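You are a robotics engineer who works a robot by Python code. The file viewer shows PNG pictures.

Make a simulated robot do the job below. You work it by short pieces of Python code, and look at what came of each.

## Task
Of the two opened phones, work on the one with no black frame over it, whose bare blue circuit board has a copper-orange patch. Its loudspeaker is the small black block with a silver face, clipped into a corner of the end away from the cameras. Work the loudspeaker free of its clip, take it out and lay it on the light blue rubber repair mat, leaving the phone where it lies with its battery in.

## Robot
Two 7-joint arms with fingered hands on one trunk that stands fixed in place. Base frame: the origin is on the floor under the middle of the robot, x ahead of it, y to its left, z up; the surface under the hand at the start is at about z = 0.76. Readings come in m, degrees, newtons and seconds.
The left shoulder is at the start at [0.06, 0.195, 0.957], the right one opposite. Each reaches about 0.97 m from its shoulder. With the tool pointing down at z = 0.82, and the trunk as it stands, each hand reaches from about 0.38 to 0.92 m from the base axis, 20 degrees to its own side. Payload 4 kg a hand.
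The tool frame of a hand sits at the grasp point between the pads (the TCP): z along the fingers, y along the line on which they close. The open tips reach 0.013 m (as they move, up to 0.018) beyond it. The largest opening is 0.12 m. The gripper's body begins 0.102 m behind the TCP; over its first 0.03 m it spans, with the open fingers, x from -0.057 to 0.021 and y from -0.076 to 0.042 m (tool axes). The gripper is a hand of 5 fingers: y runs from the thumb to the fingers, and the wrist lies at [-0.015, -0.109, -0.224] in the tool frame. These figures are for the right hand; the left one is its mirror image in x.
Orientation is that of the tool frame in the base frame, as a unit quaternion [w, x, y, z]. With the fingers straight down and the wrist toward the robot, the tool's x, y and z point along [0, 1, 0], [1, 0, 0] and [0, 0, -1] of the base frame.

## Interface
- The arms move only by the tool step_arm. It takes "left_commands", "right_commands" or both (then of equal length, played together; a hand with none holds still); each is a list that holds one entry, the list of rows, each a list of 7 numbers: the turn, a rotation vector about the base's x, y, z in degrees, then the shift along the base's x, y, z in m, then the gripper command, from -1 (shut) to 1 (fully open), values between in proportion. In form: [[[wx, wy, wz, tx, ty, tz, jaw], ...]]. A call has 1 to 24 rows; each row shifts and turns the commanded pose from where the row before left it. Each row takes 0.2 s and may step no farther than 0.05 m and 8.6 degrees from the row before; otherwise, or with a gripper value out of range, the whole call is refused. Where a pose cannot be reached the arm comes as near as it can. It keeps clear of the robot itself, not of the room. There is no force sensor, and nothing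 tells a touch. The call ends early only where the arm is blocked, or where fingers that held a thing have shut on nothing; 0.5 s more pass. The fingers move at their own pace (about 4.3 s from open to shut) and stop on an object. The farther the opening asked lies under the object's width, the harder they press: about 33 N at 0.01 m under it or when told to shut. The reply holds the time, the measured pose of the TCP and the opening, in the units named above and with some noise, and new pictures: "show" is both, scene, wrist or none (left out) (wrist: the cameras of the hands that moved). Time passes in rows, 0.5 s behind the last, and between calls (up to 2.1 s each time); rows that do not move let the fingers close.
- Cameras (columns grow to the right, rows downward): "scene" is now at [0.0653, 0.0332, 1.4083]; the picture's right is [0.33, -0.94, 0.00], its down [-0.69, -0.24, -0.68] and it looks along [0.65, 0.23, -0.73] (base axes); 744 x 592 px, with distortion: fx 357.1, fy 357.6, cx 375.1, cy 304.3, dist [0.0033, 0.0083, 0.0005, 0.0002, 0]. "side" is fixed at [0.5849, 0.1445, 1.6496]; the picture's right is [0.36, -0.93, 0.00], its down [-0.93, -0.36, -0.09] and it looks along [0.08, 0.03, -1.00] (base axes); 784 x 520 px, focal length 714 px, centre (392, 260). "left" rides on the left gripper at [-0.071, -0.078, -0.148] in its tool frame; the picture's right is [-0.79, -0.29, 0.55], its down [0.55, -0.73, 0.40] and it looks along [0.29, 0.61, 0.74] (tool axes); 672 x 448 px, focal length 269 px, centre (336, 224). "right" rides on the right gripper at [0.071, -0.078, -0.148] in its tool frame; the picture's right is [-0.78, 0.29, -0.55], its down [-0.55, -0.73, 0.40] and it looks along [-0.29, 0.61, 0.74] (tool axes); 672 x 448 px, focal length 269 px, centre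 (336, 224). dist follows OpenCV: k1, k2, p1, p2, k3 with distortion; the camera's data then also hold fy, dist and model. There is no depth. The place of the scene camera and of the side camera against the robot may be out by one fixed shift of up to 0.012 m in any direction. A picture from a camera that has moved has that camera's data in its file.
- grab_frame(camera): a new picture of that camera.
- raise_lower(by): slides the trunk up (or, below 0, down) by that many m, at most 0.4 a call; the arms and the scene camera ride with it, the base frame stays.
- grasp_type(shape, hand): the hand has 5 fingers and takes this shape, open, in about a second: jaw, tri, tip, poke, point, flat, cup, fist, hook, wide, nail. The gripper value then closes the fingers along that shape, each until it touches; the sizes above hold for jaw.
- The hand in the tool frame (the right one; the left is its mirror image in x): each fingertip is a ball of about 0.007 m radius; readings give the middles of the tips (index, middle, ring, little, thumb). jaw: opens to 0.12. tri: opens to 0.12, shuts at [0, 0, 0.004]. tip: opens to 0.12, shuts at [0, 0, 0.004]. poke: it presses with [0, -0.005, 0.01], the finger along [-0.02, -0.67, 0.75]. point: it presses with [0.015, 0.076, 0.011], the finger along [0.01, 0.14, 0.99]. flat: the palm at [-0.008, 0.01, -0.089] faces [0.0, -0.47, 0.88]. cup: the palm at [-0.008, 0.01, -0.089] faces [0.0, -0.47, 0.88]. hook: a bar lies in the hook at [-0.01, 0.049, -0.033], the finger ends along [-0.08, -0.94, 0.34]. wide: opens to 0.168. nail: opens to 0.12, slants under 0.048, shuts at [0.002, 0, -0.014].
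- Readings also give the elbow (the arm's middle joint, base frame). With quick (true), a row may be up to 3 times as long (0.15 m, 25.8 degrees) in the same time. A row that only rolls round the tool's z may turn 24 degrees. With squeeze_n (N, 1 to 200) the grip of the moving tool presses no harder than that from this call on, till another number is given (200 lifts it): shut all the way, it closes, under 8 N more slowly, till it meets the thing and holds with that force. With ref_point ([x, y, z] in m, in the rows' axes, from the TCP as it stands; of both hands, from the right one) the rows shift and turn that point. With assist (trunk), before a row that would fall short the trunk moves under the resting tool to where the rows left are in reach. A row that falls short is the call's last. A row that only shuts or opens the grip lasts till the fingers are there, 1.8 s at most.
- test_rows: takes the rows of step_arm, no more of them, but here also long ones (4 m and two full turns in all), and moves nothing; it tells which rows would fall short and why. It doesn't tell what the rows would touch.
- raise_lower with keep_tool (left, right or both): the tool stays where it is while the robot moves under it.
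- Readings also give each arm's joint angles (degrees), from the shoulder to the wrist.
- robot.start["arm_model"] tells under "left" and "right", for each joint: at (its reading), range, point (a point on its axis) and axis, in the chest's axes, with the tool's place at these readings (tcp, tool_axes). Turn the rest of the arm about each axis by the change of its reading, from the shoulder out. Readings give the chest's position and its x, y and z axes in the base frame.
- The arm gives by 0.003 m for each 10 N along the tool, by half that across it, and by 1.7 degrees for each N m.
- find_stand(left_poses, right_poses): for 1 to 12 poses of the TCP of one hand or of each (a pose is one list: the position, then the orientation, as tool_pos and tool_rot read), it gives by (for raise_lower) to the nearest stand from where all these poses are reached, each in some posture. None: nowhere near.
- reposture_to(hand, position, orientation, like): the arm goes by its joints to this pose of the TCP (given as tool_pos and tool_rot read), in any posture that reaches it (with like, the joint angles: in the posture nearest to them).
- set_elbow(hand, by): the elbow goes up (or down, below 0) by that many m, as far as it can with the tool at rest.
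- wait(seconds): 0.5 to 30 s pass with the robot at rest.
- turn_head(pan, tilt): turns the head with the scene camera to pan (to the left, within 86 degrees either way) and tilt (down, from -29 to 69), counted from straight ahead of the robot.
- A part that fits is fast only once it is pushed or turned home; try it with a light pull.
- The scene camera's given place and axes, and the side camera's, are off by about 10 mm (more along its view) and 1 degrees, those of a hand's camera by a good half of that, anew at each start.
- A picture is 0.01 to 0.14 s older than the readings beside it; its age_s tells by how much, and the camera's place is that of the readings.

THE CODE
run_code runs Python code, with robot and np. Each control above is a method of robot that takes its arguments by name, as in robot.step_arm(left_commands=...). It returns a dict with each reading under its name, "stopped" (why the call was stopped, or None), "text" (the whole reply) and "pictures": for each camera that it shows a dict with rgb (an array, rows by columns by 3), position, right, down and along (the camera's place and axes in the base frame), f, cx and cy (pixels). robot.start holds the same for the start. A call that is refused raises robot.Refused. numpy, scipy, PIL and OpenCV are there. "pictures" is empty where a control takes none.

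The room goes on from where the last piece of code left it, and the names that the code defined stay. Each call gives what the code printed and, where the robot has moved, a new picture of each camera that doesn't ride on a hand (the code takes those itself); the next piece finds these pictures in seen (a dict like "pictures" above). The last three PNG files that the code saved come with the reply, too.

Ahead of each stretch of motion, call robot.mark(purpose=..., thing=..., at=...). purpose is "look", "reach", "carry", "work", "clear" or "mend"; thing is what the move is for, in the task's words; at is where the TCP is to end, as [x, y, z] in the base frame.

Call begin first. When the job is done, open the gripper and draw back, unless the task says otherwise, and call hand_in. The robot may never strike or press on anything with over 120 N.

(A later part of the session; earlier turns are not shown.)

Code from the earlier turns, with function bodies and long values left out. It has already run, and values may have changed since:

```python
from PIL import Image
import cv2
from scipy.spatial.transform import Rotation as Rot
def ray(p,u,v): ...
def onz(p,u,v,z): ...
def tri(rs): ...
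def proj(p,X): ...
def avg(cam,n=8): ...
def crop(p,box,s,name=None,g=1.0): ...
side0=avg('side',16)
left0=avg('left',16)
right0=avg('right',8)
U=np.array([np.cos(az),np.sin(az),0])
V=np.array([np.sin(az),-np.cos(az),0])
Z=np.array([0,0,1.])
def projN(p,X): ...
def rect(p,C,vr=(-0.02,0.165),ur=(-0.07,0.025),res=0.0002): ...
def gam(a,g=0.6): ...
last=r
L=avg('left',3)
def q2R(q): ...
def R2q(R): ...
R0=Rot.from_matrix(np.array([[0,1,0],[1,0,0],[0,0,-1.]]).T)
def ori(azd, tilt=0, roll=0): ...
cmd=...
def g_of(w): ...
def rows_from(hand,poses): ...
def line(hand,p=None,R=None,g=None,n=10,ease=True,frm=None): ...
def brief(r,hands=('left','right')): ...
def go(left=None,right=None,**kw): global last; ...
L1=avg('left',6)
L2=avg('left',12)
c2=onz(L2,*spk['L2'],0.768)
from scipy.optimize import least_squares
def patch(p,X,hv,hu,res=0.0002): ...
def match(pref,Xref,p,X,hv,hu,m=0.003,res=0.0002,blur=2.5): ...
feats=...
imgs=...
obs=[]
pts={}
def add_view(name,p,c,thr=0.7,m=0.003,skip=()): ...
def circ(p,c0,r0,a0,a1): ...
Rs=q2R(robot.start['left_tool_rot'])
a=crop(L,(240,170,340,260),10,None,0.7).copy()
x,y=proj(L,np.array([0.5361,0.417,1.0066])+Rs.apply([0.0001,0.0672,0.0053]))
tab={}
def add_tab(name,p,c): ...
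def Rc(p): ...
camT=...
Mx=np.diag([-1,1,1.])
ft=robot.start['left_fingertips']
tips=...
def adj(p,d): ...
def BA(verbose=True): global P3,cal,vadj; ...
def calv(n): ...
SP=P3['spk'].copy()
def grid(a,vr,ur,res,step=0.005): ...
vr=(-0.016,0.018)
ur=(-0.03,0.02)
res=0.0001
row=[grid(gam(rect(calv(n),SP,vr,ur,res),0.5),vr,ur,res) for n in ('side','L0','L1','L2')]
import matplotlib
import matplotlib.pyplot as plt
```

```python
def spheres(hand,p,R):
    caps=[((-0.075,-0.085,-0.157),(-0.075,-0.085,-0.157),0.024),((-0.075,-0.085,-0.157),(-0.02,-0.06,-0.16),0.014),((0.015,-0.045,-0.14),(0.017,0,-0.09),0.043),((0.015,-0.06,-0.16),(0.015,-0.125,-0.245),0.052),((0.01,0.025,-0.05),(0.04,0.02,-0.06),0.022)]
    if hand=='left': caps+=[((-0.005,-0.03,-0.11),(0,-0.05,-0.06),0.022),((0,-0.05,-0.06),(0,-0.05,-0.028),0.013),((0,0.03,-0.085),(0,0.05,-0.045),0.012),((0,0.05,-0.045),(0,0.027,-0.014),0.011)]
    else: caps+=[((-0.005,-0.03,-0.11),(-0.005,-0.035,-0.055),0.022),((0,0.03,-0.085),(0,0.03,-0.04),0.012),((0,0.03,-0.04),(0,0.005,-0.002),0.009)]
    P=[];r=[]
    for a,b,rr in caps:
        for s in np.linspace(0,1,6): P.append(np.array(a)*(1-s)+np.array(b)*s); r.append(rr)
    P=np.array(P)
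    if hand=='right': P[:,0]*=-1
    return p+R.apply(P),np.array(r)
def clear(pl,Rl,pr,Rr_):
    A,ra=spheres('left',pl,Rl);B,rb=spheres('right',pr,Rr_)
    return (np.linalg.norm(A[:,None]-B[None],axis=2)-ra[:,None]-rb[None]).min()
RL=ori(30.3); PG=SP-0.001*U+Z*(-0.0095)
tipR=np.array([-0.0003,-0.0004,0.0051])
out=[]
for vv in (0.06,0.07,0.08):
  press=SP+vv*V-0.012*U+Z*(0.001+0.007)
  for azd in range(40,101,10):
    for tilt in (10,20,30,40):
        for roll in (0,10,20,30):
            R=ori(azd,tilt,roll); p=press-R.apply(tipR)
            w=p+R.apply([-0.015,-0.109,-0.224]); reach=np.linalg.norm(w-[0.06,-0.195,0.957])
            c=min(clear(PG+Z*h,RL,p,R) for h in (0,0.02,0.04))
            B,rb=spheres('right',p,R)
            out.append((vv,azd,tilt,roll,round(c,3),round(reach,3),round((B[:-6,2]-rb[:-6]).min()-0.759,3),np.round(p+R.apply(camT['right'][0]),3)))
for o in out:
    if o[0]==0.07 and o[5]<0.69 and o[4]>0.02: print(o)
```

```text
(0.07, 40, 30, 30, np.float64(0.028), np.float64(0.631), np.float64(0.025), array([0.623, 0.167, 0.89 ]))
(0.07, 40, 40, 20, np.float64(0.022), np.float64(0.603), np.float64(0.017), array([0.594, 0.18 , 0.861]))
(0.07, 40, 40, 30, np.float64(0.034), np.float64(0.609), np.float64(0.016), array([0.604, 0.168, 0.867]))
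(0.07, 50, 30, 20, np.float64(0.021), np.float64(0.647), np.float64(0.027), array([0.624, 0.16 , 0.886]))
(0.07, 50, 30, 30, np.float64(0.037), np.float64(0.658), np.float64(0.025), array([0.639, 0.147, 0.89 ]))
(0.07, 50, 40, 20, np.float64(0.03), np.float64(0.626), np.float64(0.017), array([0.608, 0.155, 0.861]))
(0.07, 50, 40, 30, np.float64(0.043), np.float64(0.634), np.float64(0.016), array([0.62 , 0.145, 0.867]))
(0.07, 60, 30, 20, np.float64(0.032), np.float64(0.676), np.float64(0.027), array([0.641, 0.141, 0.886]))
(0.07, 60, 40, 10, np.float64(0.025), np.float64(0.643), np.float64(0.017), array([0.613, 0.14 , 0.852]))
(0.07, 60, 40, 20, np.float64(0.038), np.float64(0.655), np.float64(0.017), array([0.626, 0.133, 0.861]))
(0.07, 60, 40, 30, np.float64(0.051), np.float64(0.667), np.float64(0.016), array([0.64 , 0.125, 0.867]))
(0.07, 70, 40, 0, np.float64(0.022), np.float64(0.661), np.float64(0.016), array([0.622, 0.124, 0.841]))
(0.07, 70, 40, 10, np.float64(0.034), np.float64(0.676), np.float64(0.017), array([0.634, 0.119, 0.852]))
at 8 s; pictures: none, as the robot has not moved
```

```python
def tool_of(p,hand):
    t,R=camT[hand]; Rt=Rot.from_matrix(Rc(p)@R.T); return p['position']-Rt.apply(t),Rt
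for p,h in((left0,'left'),(L1,'left'),(L2,'left'),(right0,'right')):
    a,b=tool_of(p,h); print(a,(b*R0.inv()).as_rotvec(degrees=True))
RR=ori(55,35,22)
press=SP+0.07*V-0.012*U+Z*(0.001+0.007); PR=press-RR.apply(tipR); print(PR)
def bez(hand,pts_,R,g=None,n=16,rfrac=0.85):
    c=cmd[hand]; g=c['g'] if g is None else g; P=[c['p']]+[np.array(p,float) for p in pts_]; rv=(R*c['R'].inv()).as_rotvec(); out=[]
    for i in range(1,n+1):
        s=i/n; s=0.4*s+0.6*(3*s*s-2*s**3); Q=list(P)
        while len(Q)>1: Q=[Q[k]*(1-s)+Q[k+1]*s for k in range(len(Q)-1)]
        out.append((Q[0],Rot.from_rotvec(rv*min(1,s/rfrac))*c['R'],g))
    return out
pr=bez('right',[PR+np.array([-0.005,-0.04,0.10]),PR+Z*0.018],RR,n=17,rfrac=0.95)
print(np.abs(np.array(rows_from('right',pr))).max(0))
print(robot.test_rows(right_commands=[rows_from('right',pr+[(PR-Z*0.006,RR,1.0)])])['text'])
print([round(float(clear(PG+Z*0.02,RL,p,R)),3) for p,R,g in pr])
```

```text
[0.5359 0.4163 1.0062] [-0.0231  0.1493 -0.05  ]
[0.6646 0.3399 0.8746] [-0.0553  0.0924 23.9719]
[0.698  0.3179 0.7978] [-0.0253  0.0529 30.0424]
[ 0.6655 -0.1227  0.9785] [-0.1621  0.0802 -0.0391]
[0.7428 0.2448 0.7777]
[2.8828 1.7217 3.6931 0.0076 0.0345 0.0142 1.    ]
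every row is in reach
right fingertips at the last pose, as now bent (base frame): [[0.743, 0.247, 0.769], [0.74, 0.199, 0.808], [0.748, 0.183, 0.809], [0.758, 0.17, 0.809], [0.736, 0.219, 0.813]]
[0.242, 0.222, 0.199, 0.174, 0.149, 0.121, 0.092, 0.067, 0.045, 0.031, 0.02, 0.017, 0.018, 0.022, 0.028, 0.032, 0.034]
at 8 s; pictures: scene, side
```

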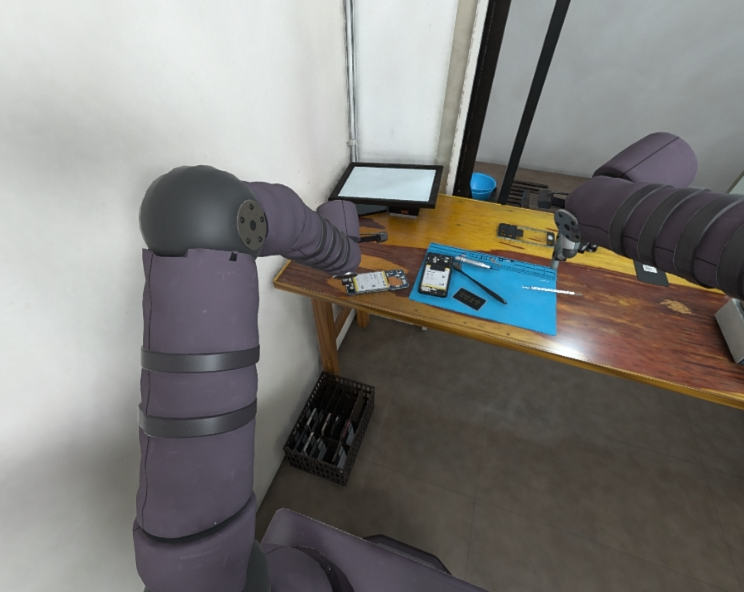

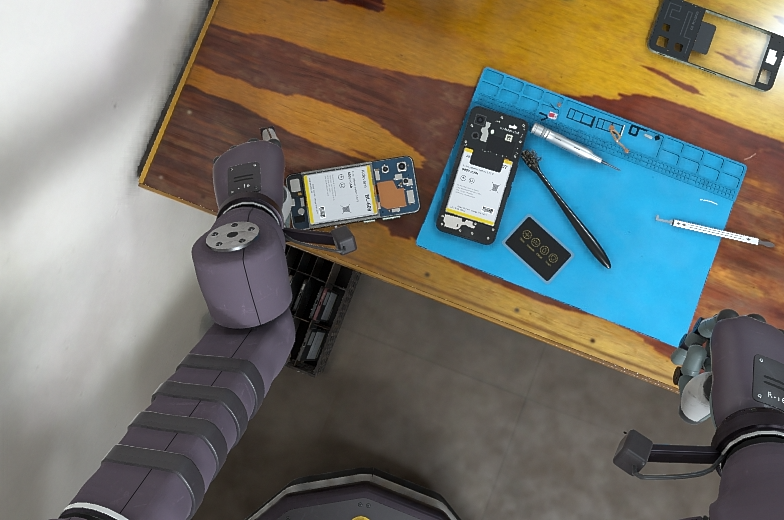

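```python
pr=bez('right',[PR+np.array([0.0,-0.09,0.06]),PR+Z*0.015],RR,n=16,rfrac=0.85)
cmd['left']['p']=np.array([0.698,0.318,0.7975]); cmd['left']['R']=ori(30.0)
GC=SP-0.0007*U-0.0005*V
pl=line('left',[GC[0],GC[1],0.772],RL,n=10); pl+= [pl[-1]]*6
print([round(float(clear(a[0],a[1],p,R)),3) for a,(p,R,g) in zip(pl,pr)])
robot.mark(purpose="reach",thing="phone",at=list(PR))
go(left=pl,right=pr)
print(last['left_joint angles'],last['right_joint angles'],last['chest position'],last['chest axes'])
L3=avg('left',12); R3=avg('right',12)
print(tool_of(L3,'left')[0],tool_of(R3,'right')[0])
crop(L3,(0,0,672,448),2,'a.png',0.8);crop(R3,(0,0,672,448),2,'b.png',0.8)
```

```text
[0.241, 0.224, 0.204, 0.184, 0.163, 0.138, 0.111, 0.088, 0.066, 0.051, 0.042, 0.039, 0.038, 0.036, 0.035, 0.034]
t 12.1 stopped None
left pos [0.7183, 0.3176, 0.7729] err mm [1.  3.4 0.9] rot err [-0.1   0.06  0.21] open 0.0394 idx [0.0, 0.0267, -0.0136] thumb [-0.0002, -0.0278, -0.014]
right pos [0.7436, 0.244, 0.7936] err mm [ 0.8 -0.8  0.9] rot err [-0.    0.07 -0.09] open 0.0001 idx [-0.0003, -0.0004, 0.0051] thumb [0.0067, 0.0042, -0.0473]
[-10.0, 39.1, -20.7, 100.3, -77.9, 20.5, 92.7] [-18.6, 68.6, 2.0, 74.1, -70.4, -31.2, 54.1] [0.0025, 0.0014, 0.9564] [[1.0, 0.0, -0.0029], [0.0, 1.0, -0.0009], [0.0029, 0.0009, 1.0]]
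[0.7174 0.3174 0.7735] [0.7451 0.2435 0.7923]
at 12 s; pictures: scene, side, a.png, b.png
```

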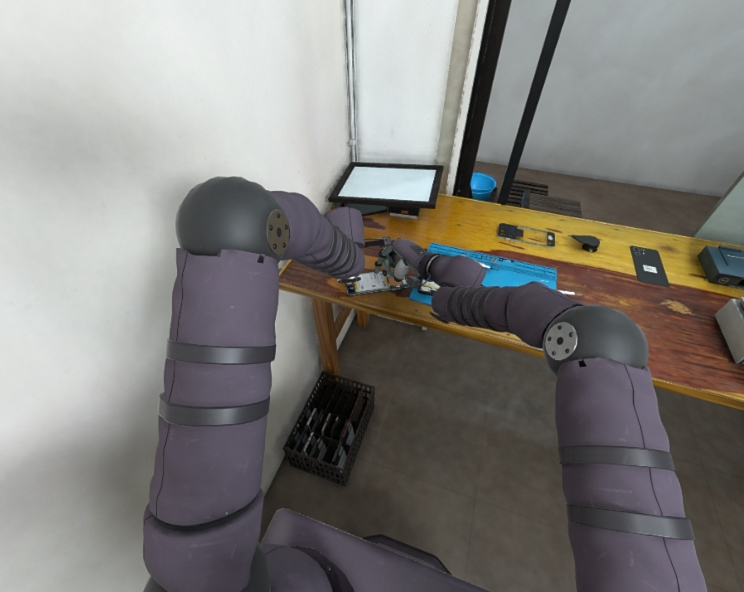

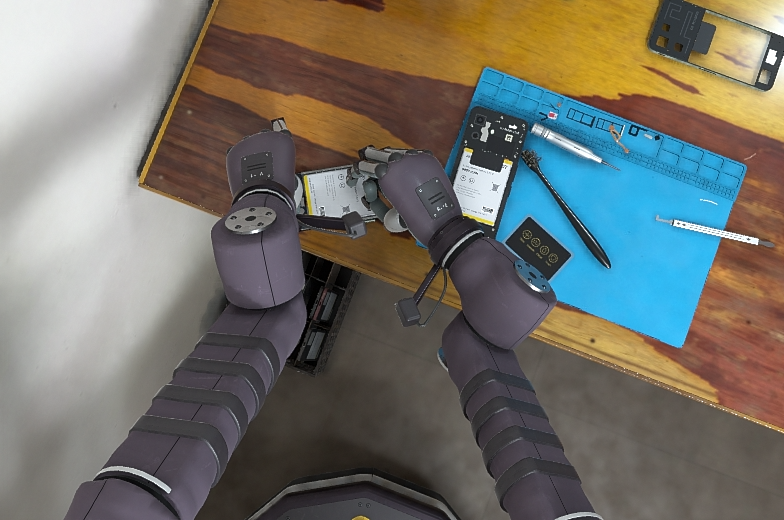

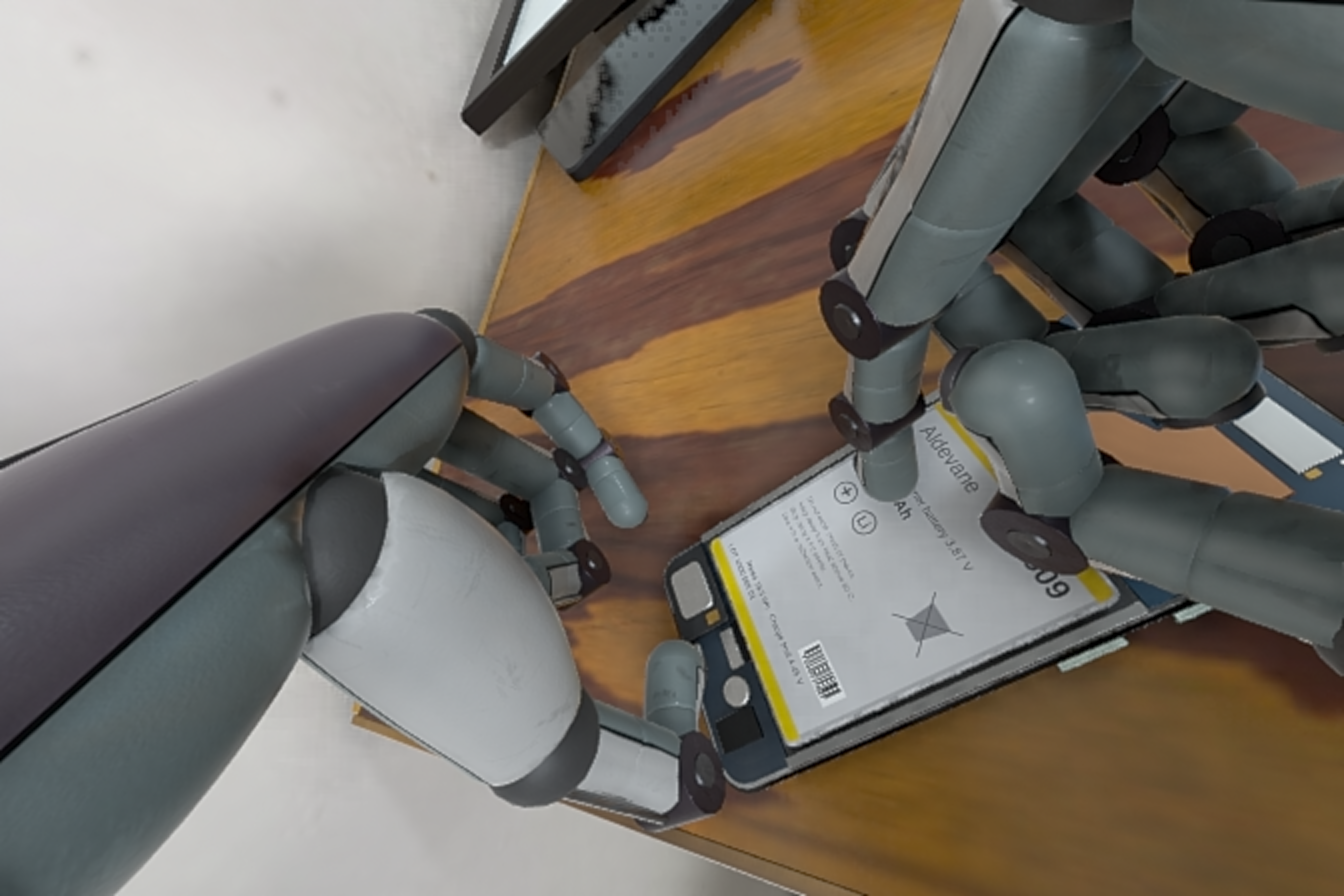

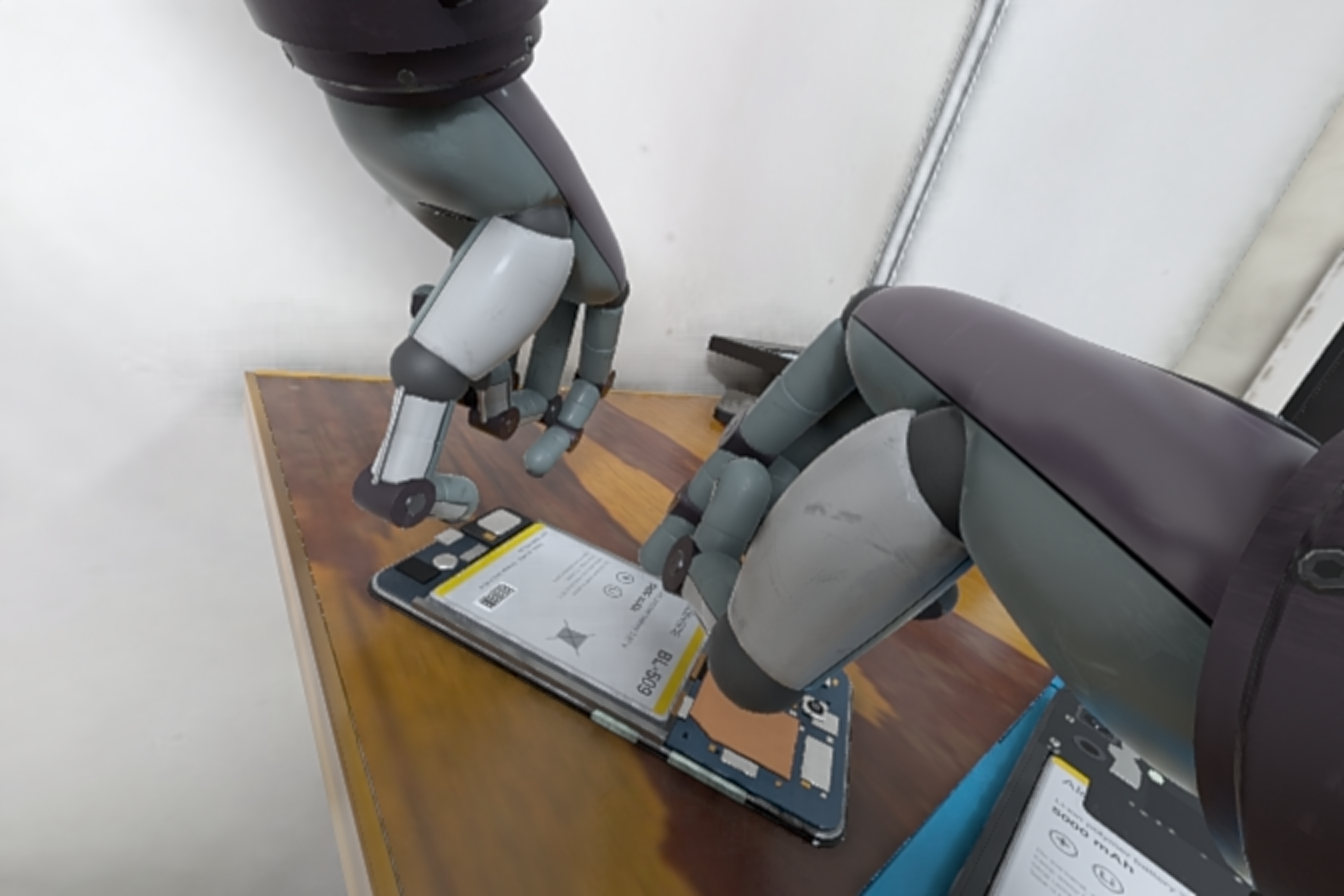

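```python
cmd['left']['p']=cmd['left']['p']+np.array([0.001,0.003,-0.0005]); cmd['left']['R']=ori(30.6)
crop(R3,(170,200,310,310),9,'a.png',0.6)
crop(L3,(290,220,400,420),6,'b.png',0.6)
q=adj(L3,cal['left']); print(proj(q,SP),proj(R3,SP))
Rt=q2R(last['left_tool_rot'])
for i in (0,4): print(proj(R3,np.array(last['left_tool_pos'])+Rt.apply(last['left_fingertips'][i])))
```

```text
[347.6903 295.7436] [244.6814 267.2742]
[266.6069 232.6563]
[222.2869 254.2661]
at 12 s; pictures: a.png, b.png
```

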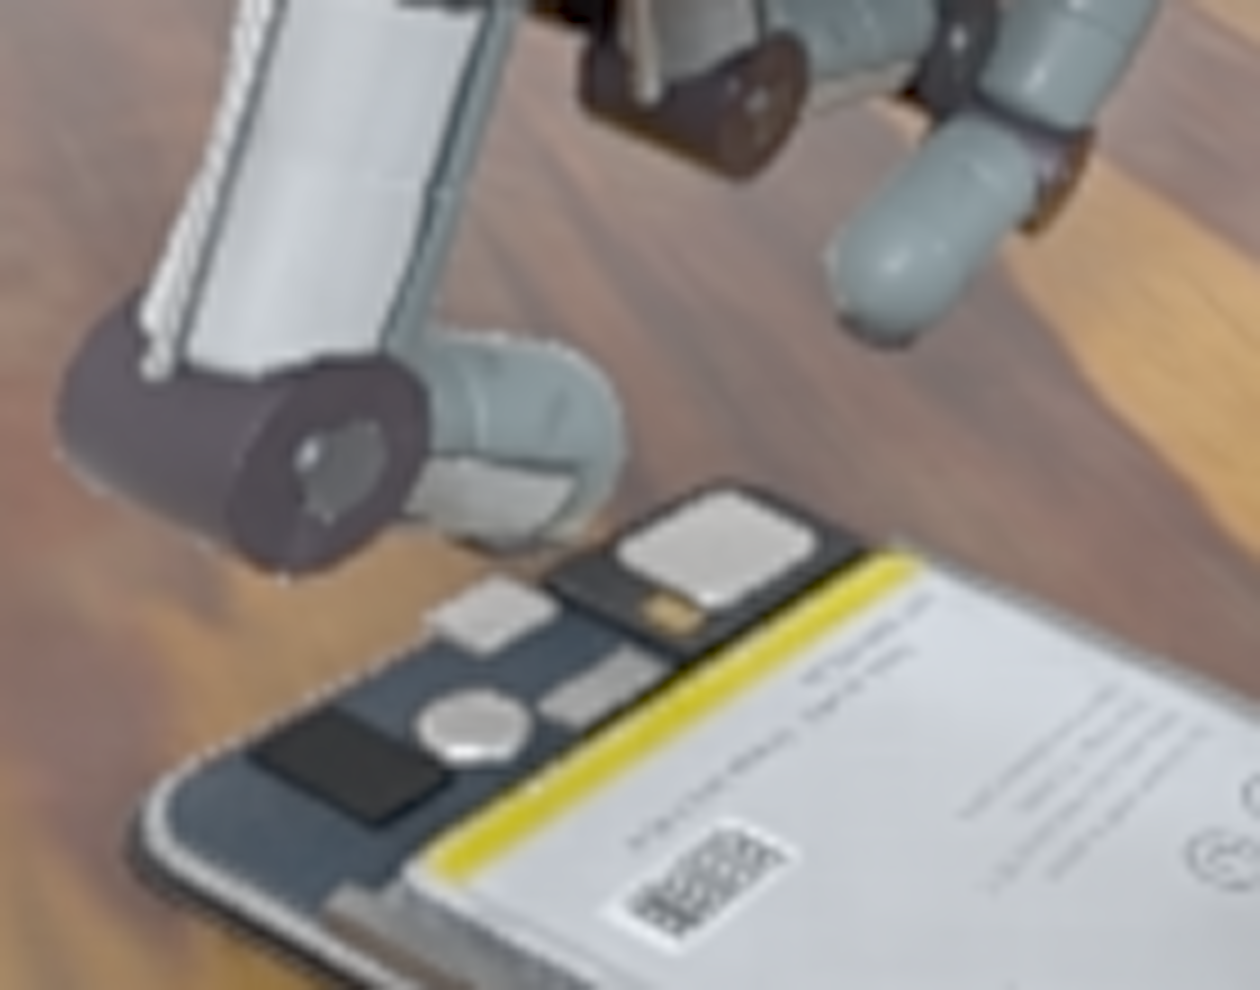

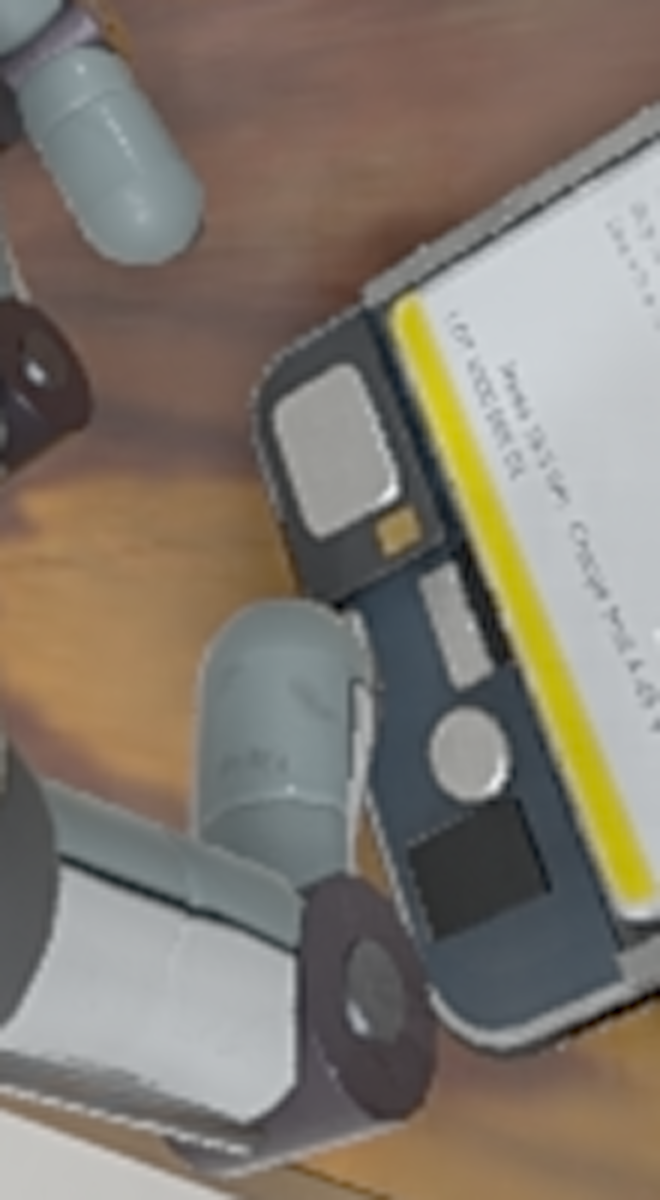

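```python
c3=onz(L3,290+337/6,220+451/6,0.768); imgs['L3']=(L3,c3,'left')
add_view('L3',L3,c3,thr=0.88,skip=('usb','b_bl','b_mah','cam1','cam2','sh1','sh2','sh3','cu1','cu2','hole')); add_tab('L3',L3,c3)
cr3=onz(R3,170+717/9,200+545/9,0.7655); imgs['R3']=(R3,cr3,'right')
add_view('R3',R3,cr3,thr=0.8,m=0.005,skip=('cam1','cam2','sh1')); add_tab('R3',R3,cr3)
# crossed sightings: (view whose hand carries the point, point in tool, seeing view, px)
cross=[('L3',[0,0.0267,-0.0136],'R3',(269.4,229.8)),('L3',[-0.0002,-0.0278,-0.014],'R3',(227.8,248.9))]
import inspect
def BA(verbose=True,show=('gold','usb','conn','coin','blk','b_qr','t_0_7')):
    global cal,P3,vadj
    cnt={}
    for n,k,uv in obs: cnt[k]=cnt.get(k,0)+1
    keys=[k for k in pts if cnt.get(k,0)>=3]; cams=['left','right','side','scene']; vn=[n for n in imgs if imgs[n][2] in('left','right')]
    ki={k:i for i,k in enumerate(keys)}
    O={n:([ki[k] for m,k,uv in obs if m==n and k in ki],np.array([uv for m,k,uv in obs if m==n and k in ki])) for n in imgs}
    def unpack(x):
        cal={c:x[6*i:6*i+6] for i,c in enumerate(cams)}; o=24
        va={n:x[o+6*i:o+6*i+6] for i,n in enumerate(vn)}; o+=6*len(vn)
        return cal,va,x[o:].reshape(-1,3)
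    def tcam(c,cal):
        t,R=camT[c]; return adj(dict(position=t,right=R[:,0],down=R[:,1],along=R[:,2],f=269.2,cx=336,cy=224),cal[c])
    def res(x,pr=False):
        cal,va,P=unpack(x); out=[]; Q={}
        for n,(p,c,cam) in imgs.items():
            q=adj(p,cal[cam])
            if n in va: q=adj(q,va[n]); out+= [va[n][:3]/0.0005,va[n][3:]/0.0015]
            Q[n]=q
            a,b=projN(q,P[O[n][0]]); e=(np.c_[a,b]-O[n][1]); out.append(e.ravel()/0.2)
            if pr: print(n,'rms px',np.sqrt((e**2).mean()).round(3))
        for c in cams:
            s=(0.004,0.008) if c in('left','right') else (0.01,0.015)
            out+=[cal[c][:3]/s[0],cal[c][3:]/s[1]]
        for c,X,uv in tips:
            e=proj(tcam(c,cal),X)-uv; out.append(e/0.8)
            if pr: print('tip',e)
        for a,X,b,uv in cross:
            tc=tcam(imgs[a][2],cal); Xw=Q[a]['position']+Rc(Q[a])@(Rc(tc).T@(np.array(X)-tc['position'])); e=proj(Q[b],Xw)-uv; out.append(e/0.7)
            if pr: d=(Xw-P[ki['spk']])*1000; print('cross',e,'v %.1f u %.1f z %.2f'%(d@V,d@U,d[2]))
        for pre,s in(('b_',0.0001),('t_',0.0002)):
            z=P[[i for k,i in ki.items() if k.startswith(pre)],2]
            if len(z): out.append((z-z.mean())/s)
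        return np.concatenate(out)
    x0=np.r_[np.zeros(24+6*len(vn)),np.array([pts[k] for k in keys]).ravel()]
    s=least_squares(res,x0,loss='soft_l1',x_scale=0.001)
    cal,vadj,P=unpack(s.x); P3={k:P[i] for k,i in ki.items()}
    if verbose:
        res(s.x,True)
        for c in cams: print(c,cal[c][:3]*1000,np.degrees(cal[c][3:]))
        print('spk',P3['spk']); print({n:np.round(vadj[n][:3]*1000,1) for n in vadj})
        for k in show:
            d=(P3[k]-P3['spk'])*1000; print(k,'v %.1f u %.1f z %.2f'%(d@V,d@U,d[2]))
BA(); SP=P3['spk'].copy()
def rel(X): d=(np.array(X)-SP)*1000; return np.round([d@V,d@U,d[2]],2)
qL,qR=calv('L3'),calv('R3')
for nm,a,b in (('idx',(313.5,253.7),(269.4,229.8)),('thumb',(337.7,336.3),(227.8,248.9)),('thumb joint',(290+378/6,220+990/6),(170+345/9,200+468/9)),('near-right corner',(290+437/6,220+548/6),(170+678/9,200+648/9)),('far-right corner',(290+362/6,220+315/6),(170+858/9,200+546/9))):
    X,e=tri([ray(qL,*a),ray(qR,*b)]); print(nm,rel(X),np.round(e[0]*1000,2))
print('TCP',rel(last['left_tool_pos']))
vr=(-0.016,0.018);ur=(-0.03,0.02);res=0.0001
row=[grid(gam(rect(calv(n),SP,vr,ur,res),0.45),vr,ur,res) for n in ('L1','L2','L3','R3')]
Image.fromarray(np.hstack(row)).save('a.png')
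```

```text
L3 [('spk', 0.98), ('gold', 0.98), ('conn', 0.99), ('coin', 0.97), ('blk', 0.89), ('b_qr', 0.93), ('b_bin', 0.98)]
L3 10
R3 [('spk', 0.98), ('gold', 0.93), ('usb', 0.97), ('conn', 0.96), ('coin', 0.94), ('blk', 0.85), ('b_qr', 0.96), ('b_plus', 0.83), ('b_li', 0.81), ('b_bin', 0.99), ('b_bl', 0.85), ('b_mah', 0.89), ('sh2', 0.98), ('sh3', 0.97), ('cu2', 0.96), ('hole', 0.96)]
R3 6
L0 rms px 0.109
L1 rms px 0.079
L2 rms px 0.08
side rms px 0.103
scene rms px 0.214
L3 rms px 0.246
R3 rms px 0.188
tip [0.1801 1.8487]
tip [ 0.9973 -0.2077]
tip [-0.859   0.4203]
tip [-0.5292 -1.0545]
tip [0.3062 1.0628]
tip [0.0535 0.2462]
tip [ 0.2338 -0.7804]
cross [ 0.4888 -0.3852] v -3.0 u 27.2 z 20.16
cross [0.001  0.0313] v -2.5 u -27.3 z 20.64
left [ 2.3043 -4.9477  6.2093] [-0.2827 -0.1292  0.2204]
right [-0.3285  4.2138 -8.1572] [ 0.3398 -0.257  -0.1524]
side [14.7336 -6.9399  3.9859] [ 0.5046 -0.2861 -0.0309]
scene [  5.9731 -10.1195  13.8071] [ 0.061   0.7105 -0.011 ]
spk [0.7182 0.3141 0.7664]
{'L0': array([-0.1, -0.1,  0.1]), 'L1': array([-0.1,  0.2, -0.2]), 'L2': array([-0.4, -0.3,  0.1]), 'L3': array([0.6, 0.3, 0. ]), 'R3': array([-0. ,  0. , -0.1])}
gold v 4.1 u -11.6 z 0.07
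usb v -7.4 u -20.3 z -1.17
conn v 5.4 u -21.7 z -1.61
coin v 2.0 u -33.5 z -1.41
blk v -1.4 u -42.7 z -2.19
b_qr v 28.1 u -38.8 z 0.87
t_0_7 v 0.4 u 68.1 z -6.54
idx [-3.75 28.14 19.11] 0.15
thumb [ -2.46 -27.67  20.92] 0.17
thumb joint [  3.32 -52.85  30.64] 0.05
near-right corner [  6.91 -14.65  -0.46] 0.02
far-right corner [ 7.05 13.41 -2.34] 0.45
TCP [-2.96  1.79  6.52]
at 12 s; pictures: a.png
```

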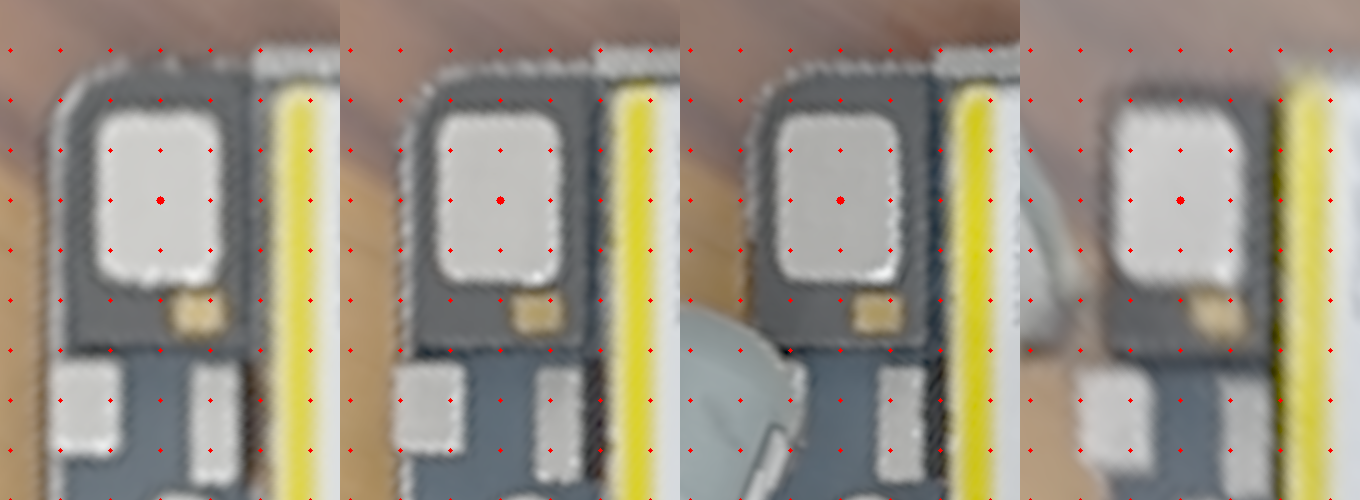

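```python
PR=SP+0.07*V-0.012*U+Z*(0.0009+0.007)-RR.apply(tipR)
tl=cmd['left']['p']+0.0027*V-0.0022*U-0.0094*Z
robot.mark(purpose="work",thing="phone",at=list(PR-Z*0.004))
go(left=line('left',tl,ori(30.3),g_of(0.035),n=7),right=line('right',PR-Z*0.004,n=7))
def look(n=8,save=True):
    Lx=avg('left',n); Rx=avg('right',n)
    print('cam-derived TCP L',rel(tool_of(Lx,'left')[0]),'R',rel(tool_of(Rx,'right')[0]),'cmd L',rel(cmd['left']['p']),'cmd R',rel(cmd['right']['p']))
    if save:
        x,y=proj(adj(Rx,cal['right']),SP).astype(int); crop(Rx,(x-70,y-55,x+110,y+65),7,'a.png',0.6)
        crop(Lx,(280,220,400,400),6,'b.png',0.6)
    return Lx,Rx
L4,R4=look()
```

```text
t 13.9 stopped None
left pos [0.716, 0.3136, 0.7624] err mm [-1.8 -0.2  0.3] rot err [0.   0.   0.21] open 0.0342 idx [0.0005, 0.0234, -0.0127] thumb [0.0003, -0.0256, -0.0144]
right pos [0.7427, 0.2447, 0.7778] err mm [-0.1 -0.   3.3] rot err [ 0.1   0.03 -0.1 ] open 0.0001 idx [-0.0003, -0.0004, 0.0051] thumb [0.0067, 0.0042, -0.0473]
cam-derived TCP L [ 0.35 -1.73 -4.37] R [ 73.8  -13.89  10.78] cmd L [ 0.06 -0.58 -4.28] cmd R [ 72.33 -13.79   8.1 ]
at 14 s; pictures: scene, side, a.png, b.png
```

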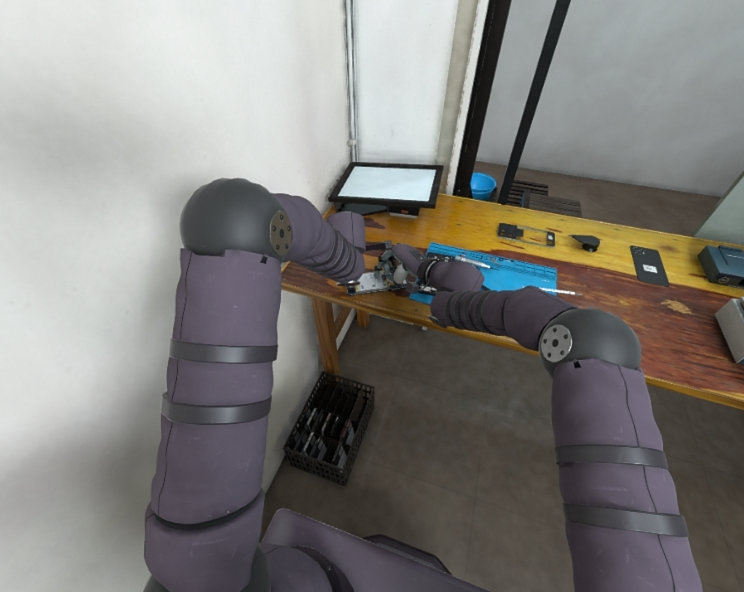

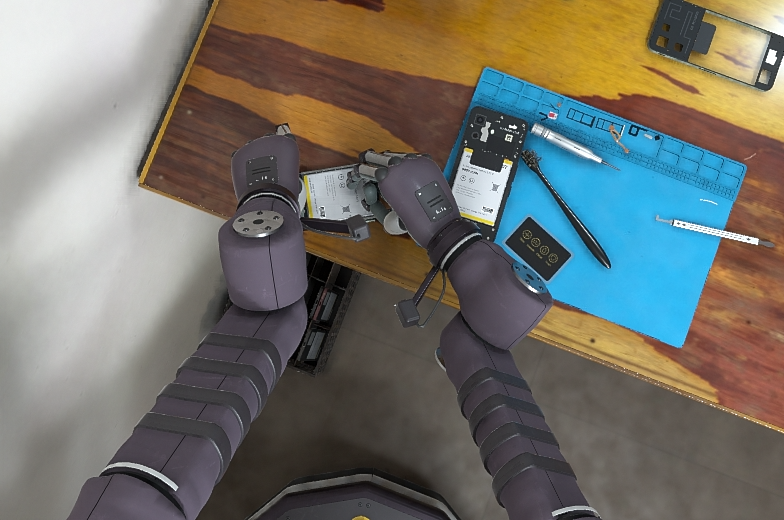

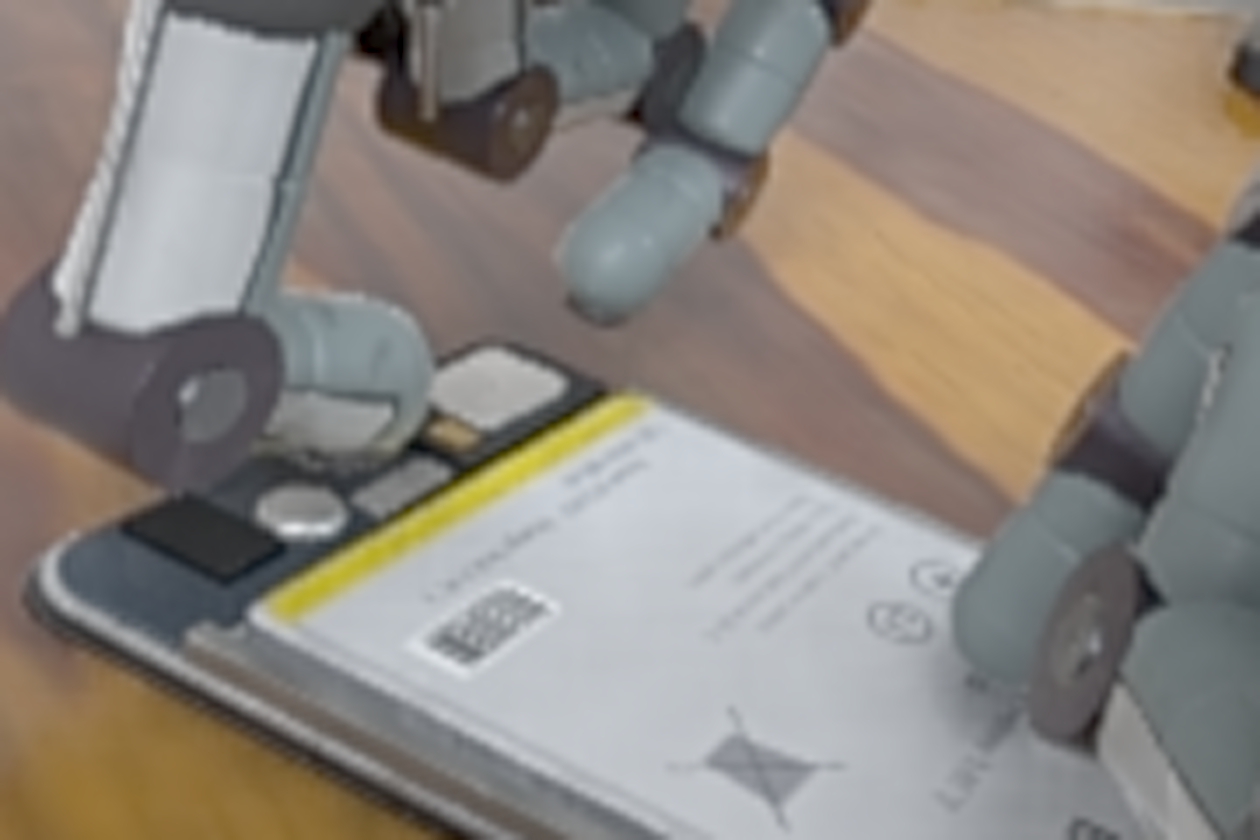

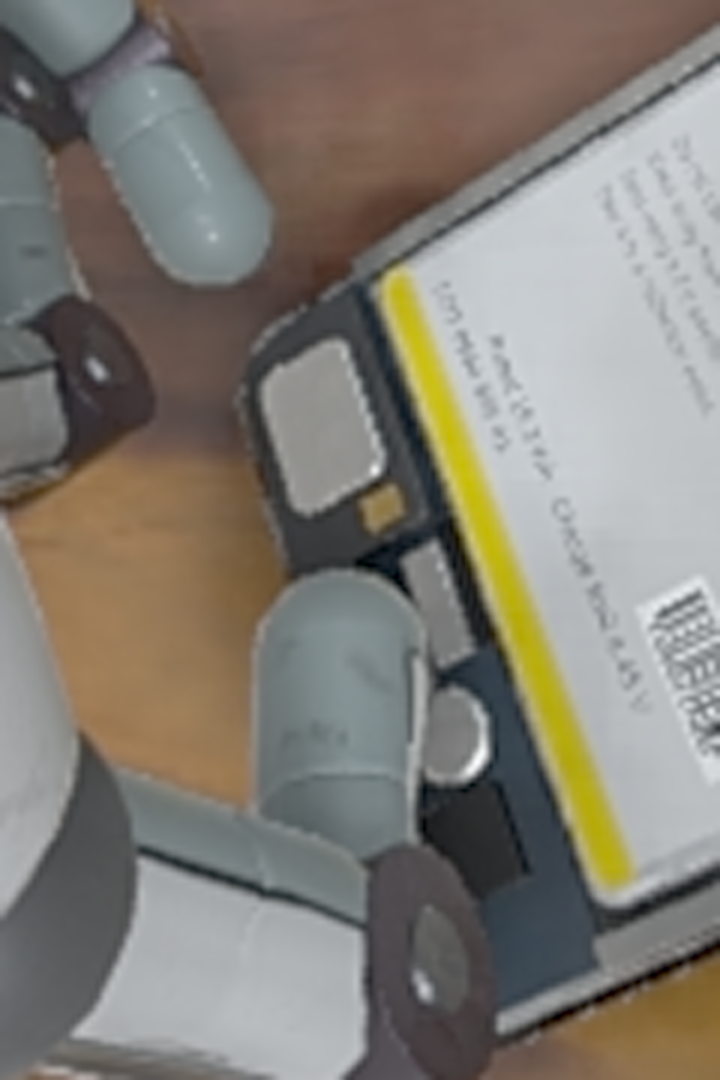

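```python
refs={'left':calv('L2'),'right':calv('R3')}
def pnp(p,cam,keys=('spk','gold','conn','coin','b_qr','b_plus','b_li','b_bin','b_bl','sh3','cu2','sh2','y1','y2'),thr=0.85,pr=True):
    q=adj(p,cal[cam]); O=[]
    for k in keys:
        if k=='y1': X=SP+0.0135*V+0.0095*U+0.0009*Z; h=(0.004,0.004)
        elif k=='y2': X=SP+0.0135*V-0.049*U+0.0009*Z; h=(0.003,0.004)
        else: X=P3[k]; h=feats[k][2:]
        mm=match(refs[cam],X,q,X,h[0],h[1],0.003)
        if mm and mm[1]>thr: O.append((k,X,mm[0]))
    Xs=np.array([o[1] for o in O]); uv=np.array([o[2] for o in O])
    def res(d): return np.r_[(np.c_[projN(adj(q,d),Xs)]-uv).ravel()/0.2,d[:3]/0.001,d[3:]/0.002]
    s=least_squares(res,np.zeros(6),loss='soft_l1',x_scale=0.001)
    if pr: print(cam,[o[0] for o in O],'rms',np.sqrt((res(s.x)[:-6]**2).mean()).round(2)*0.2,'shift',s.x[:3]*1000)
    return adj(q,s.x)
def tcam(c):
    t,R=camT[c]; return adj(dict(position=t,right=R[:,0],down=R[:,1],along=R[:,2],f=269.2,cx=336,cy=224),cal[c])
def tool2w(q,X,c='left'):
    tc=tcam(c); return q['position']+Rc(q)@(Rc(tc).T@(np.array(X)-tc['position']))
qL=pnp(L4,'left'); qR=pnp(R4,'right')
x0,y0=proj(adj(R4,cal['right']),SP).astype(int)-[70,55]
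print('idx',rel(tool2w(qL,last['left_fingertips'][0])),'thumb',rel(tool2w(qL,last['left_fingertips'][4])))
for nm,a,b in (('idx',(280+208/6,220+220/6),(x0+612/7,y0+262/7)),('thumb',(280+340/6,220+660/6),(x0+355/7,y0+372/7))):
    X,e=tri([ray(qL,*a),ray(qR,*b)]); print(nm,rel(X),np.round(e[0]*1000,2))
def overlay(qR,qL,r,name,s=12,box=(-45,-35,45,30)):
    x,y=proj(qR,SP).astype(int); b=(x+box[0],y+box[1],x+box[2],y+box[3]); a=crop(qR,b,s,None,0.6).copy()
    for i,rad in ((0,0.007),(4,0.0081)):
        X=tool2w(qL,r['left_fingertips'][i]); d=X-qR['position']; d/=np.linalg.norm(d); e1=np.cross(d,Z); e1/=np.linalg.norm(e1); e2=np.cross(d,e1)
        for t in np.linspace(0,2*np.pi,30):
            u,v=proj(qR,X+rad*(np.cos(t)*e1+np.sin(t)*e2)); cv2.circle(a,(int((u-b[0])*s),int((v-b[1])*s)),1,(255,0,0),-1)
        u,v=proj(qR,X-rad*Z); cv2.circle(a,(int((u-b[0])*s),int((v-b[1])*s)),3,(0,255,0),-1)
    for vv in(-0.0072,0.007):
        for uu in (-0.0145,0.011):
            u,v=proj(qR,SP+vv*V+uu*U-0.0004*Z); cv2.circle(a,(int((u-b[0])*s),int((v-b[1])*s)),3,(0,255,255),-1)
    Image.fromarray(a).save(name)
overlay(qR,qL,last,'a.png',14)
```

```text
left ['spk', 'gold', 'b_qr', 'b_bin', 'y1', 'y2'] rms 0.13799999999999998 shift [-1.1039 -0.401  -0.9659]
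right ['spk', 'gold', 'conn', 'coin', 'b_qr', 'b_bin', 'b_bl', 'sh3', 'sh2', 'y1', 'y2'] rms 0.10400000000000001 shift [ 0.0312 -0.4181  0.948 ]
idx [-0.7  21.72  9.83] thumb [ -0.36 -27.28  11.6 ]
idx [-0.96 23.68  9.31] 0.16
thumb [  0.71 -26.74  11.75] 0.04
at 14 s; pictures: a.png
```

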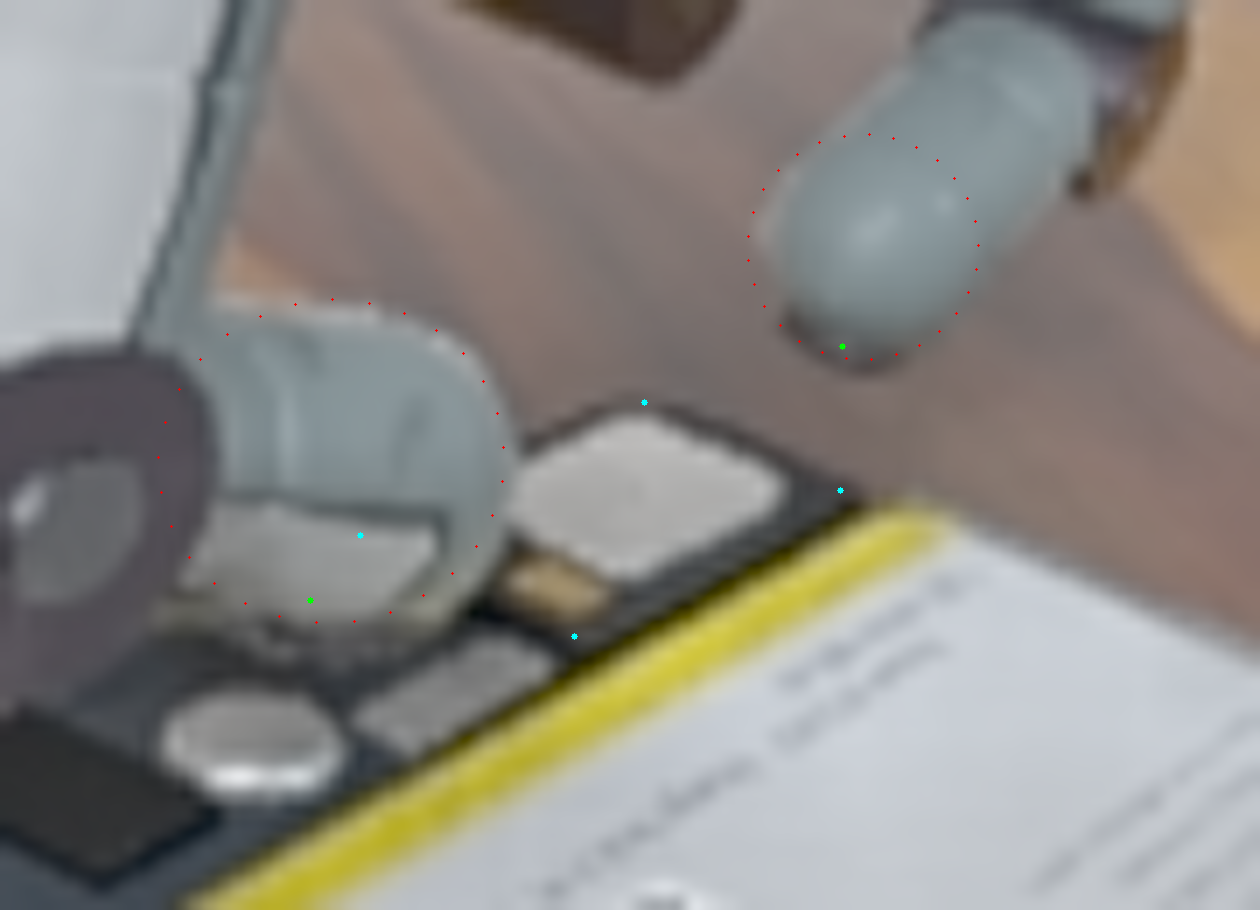

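```python
tl=cmd['left']['p']-0.0052*Z
robot.mark(purpose="reach",thing="loudspeaker",at=list(tl))
go(left=line('left',tl,n=4))
def state(save=True):
    global qL,qR,Lx,Rx
    Lx,Rx=look(8,save); qL=pnp(Lx,'left'); qR=pnp(Rx,'right')
    print('TCP',rel(tool2w(qL,[0,0,0])),'idx',rel(tool2w(qL,last['left_fingertips'][0])),'thumb',rel(tool2w(qL,last['left_fingertips'][4])))
    if save: overlay(qR,qL,last,'c.png',14)
state()
```

```text
t 15.1 stopped None
left pos [0.7169, 0.3132, 0.7594] err mm [-0.9 -0.6  2.5] rot err [-0.1   0.06  0.21] open 0.0342 idx [0.0005, 0.0234, -0.0127] thumb [0.0003, -0.0256, -0.0144]
right pos [0.7429, 0.2447, 0.7776] err mm [ 0.1 -0.   3.1] rot err [0.25 0.05 0.03] open 0.0001 idx [-0.0003, -0.0004, 0.0051] thumb [0.0067, 0.0042, -0.0473]
cam-derived TCP L [ 0.41 -2.19 -8.09] R [ 73.93 -13.74  10.54] cmd L [ 0.06 -0.58 -9.48] cmd R [ 72.33 -13.79   8.1 ]
left ['spk', 'gold', 'b_qr', 'b_bin', 'y1', 'y2'] rms 0.16200000000000003 shift [-0.5674 -0.4019 -0.1127]
right ['spk', 'b_qr', 'b_bin', 'b_bl', 'sh3', 'sh2', 'y1', 'y2'] rms 0.068 shift [-0.0951 -0.4532  0.8224]
TCP [ 0.1  -1.81 -7.49] idx [-0.48 21.62  5.16] thumb [ -0.11 -27.38   6.97]
at 15 s; pictures: scene, side, a.png, b.png, c.png
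```

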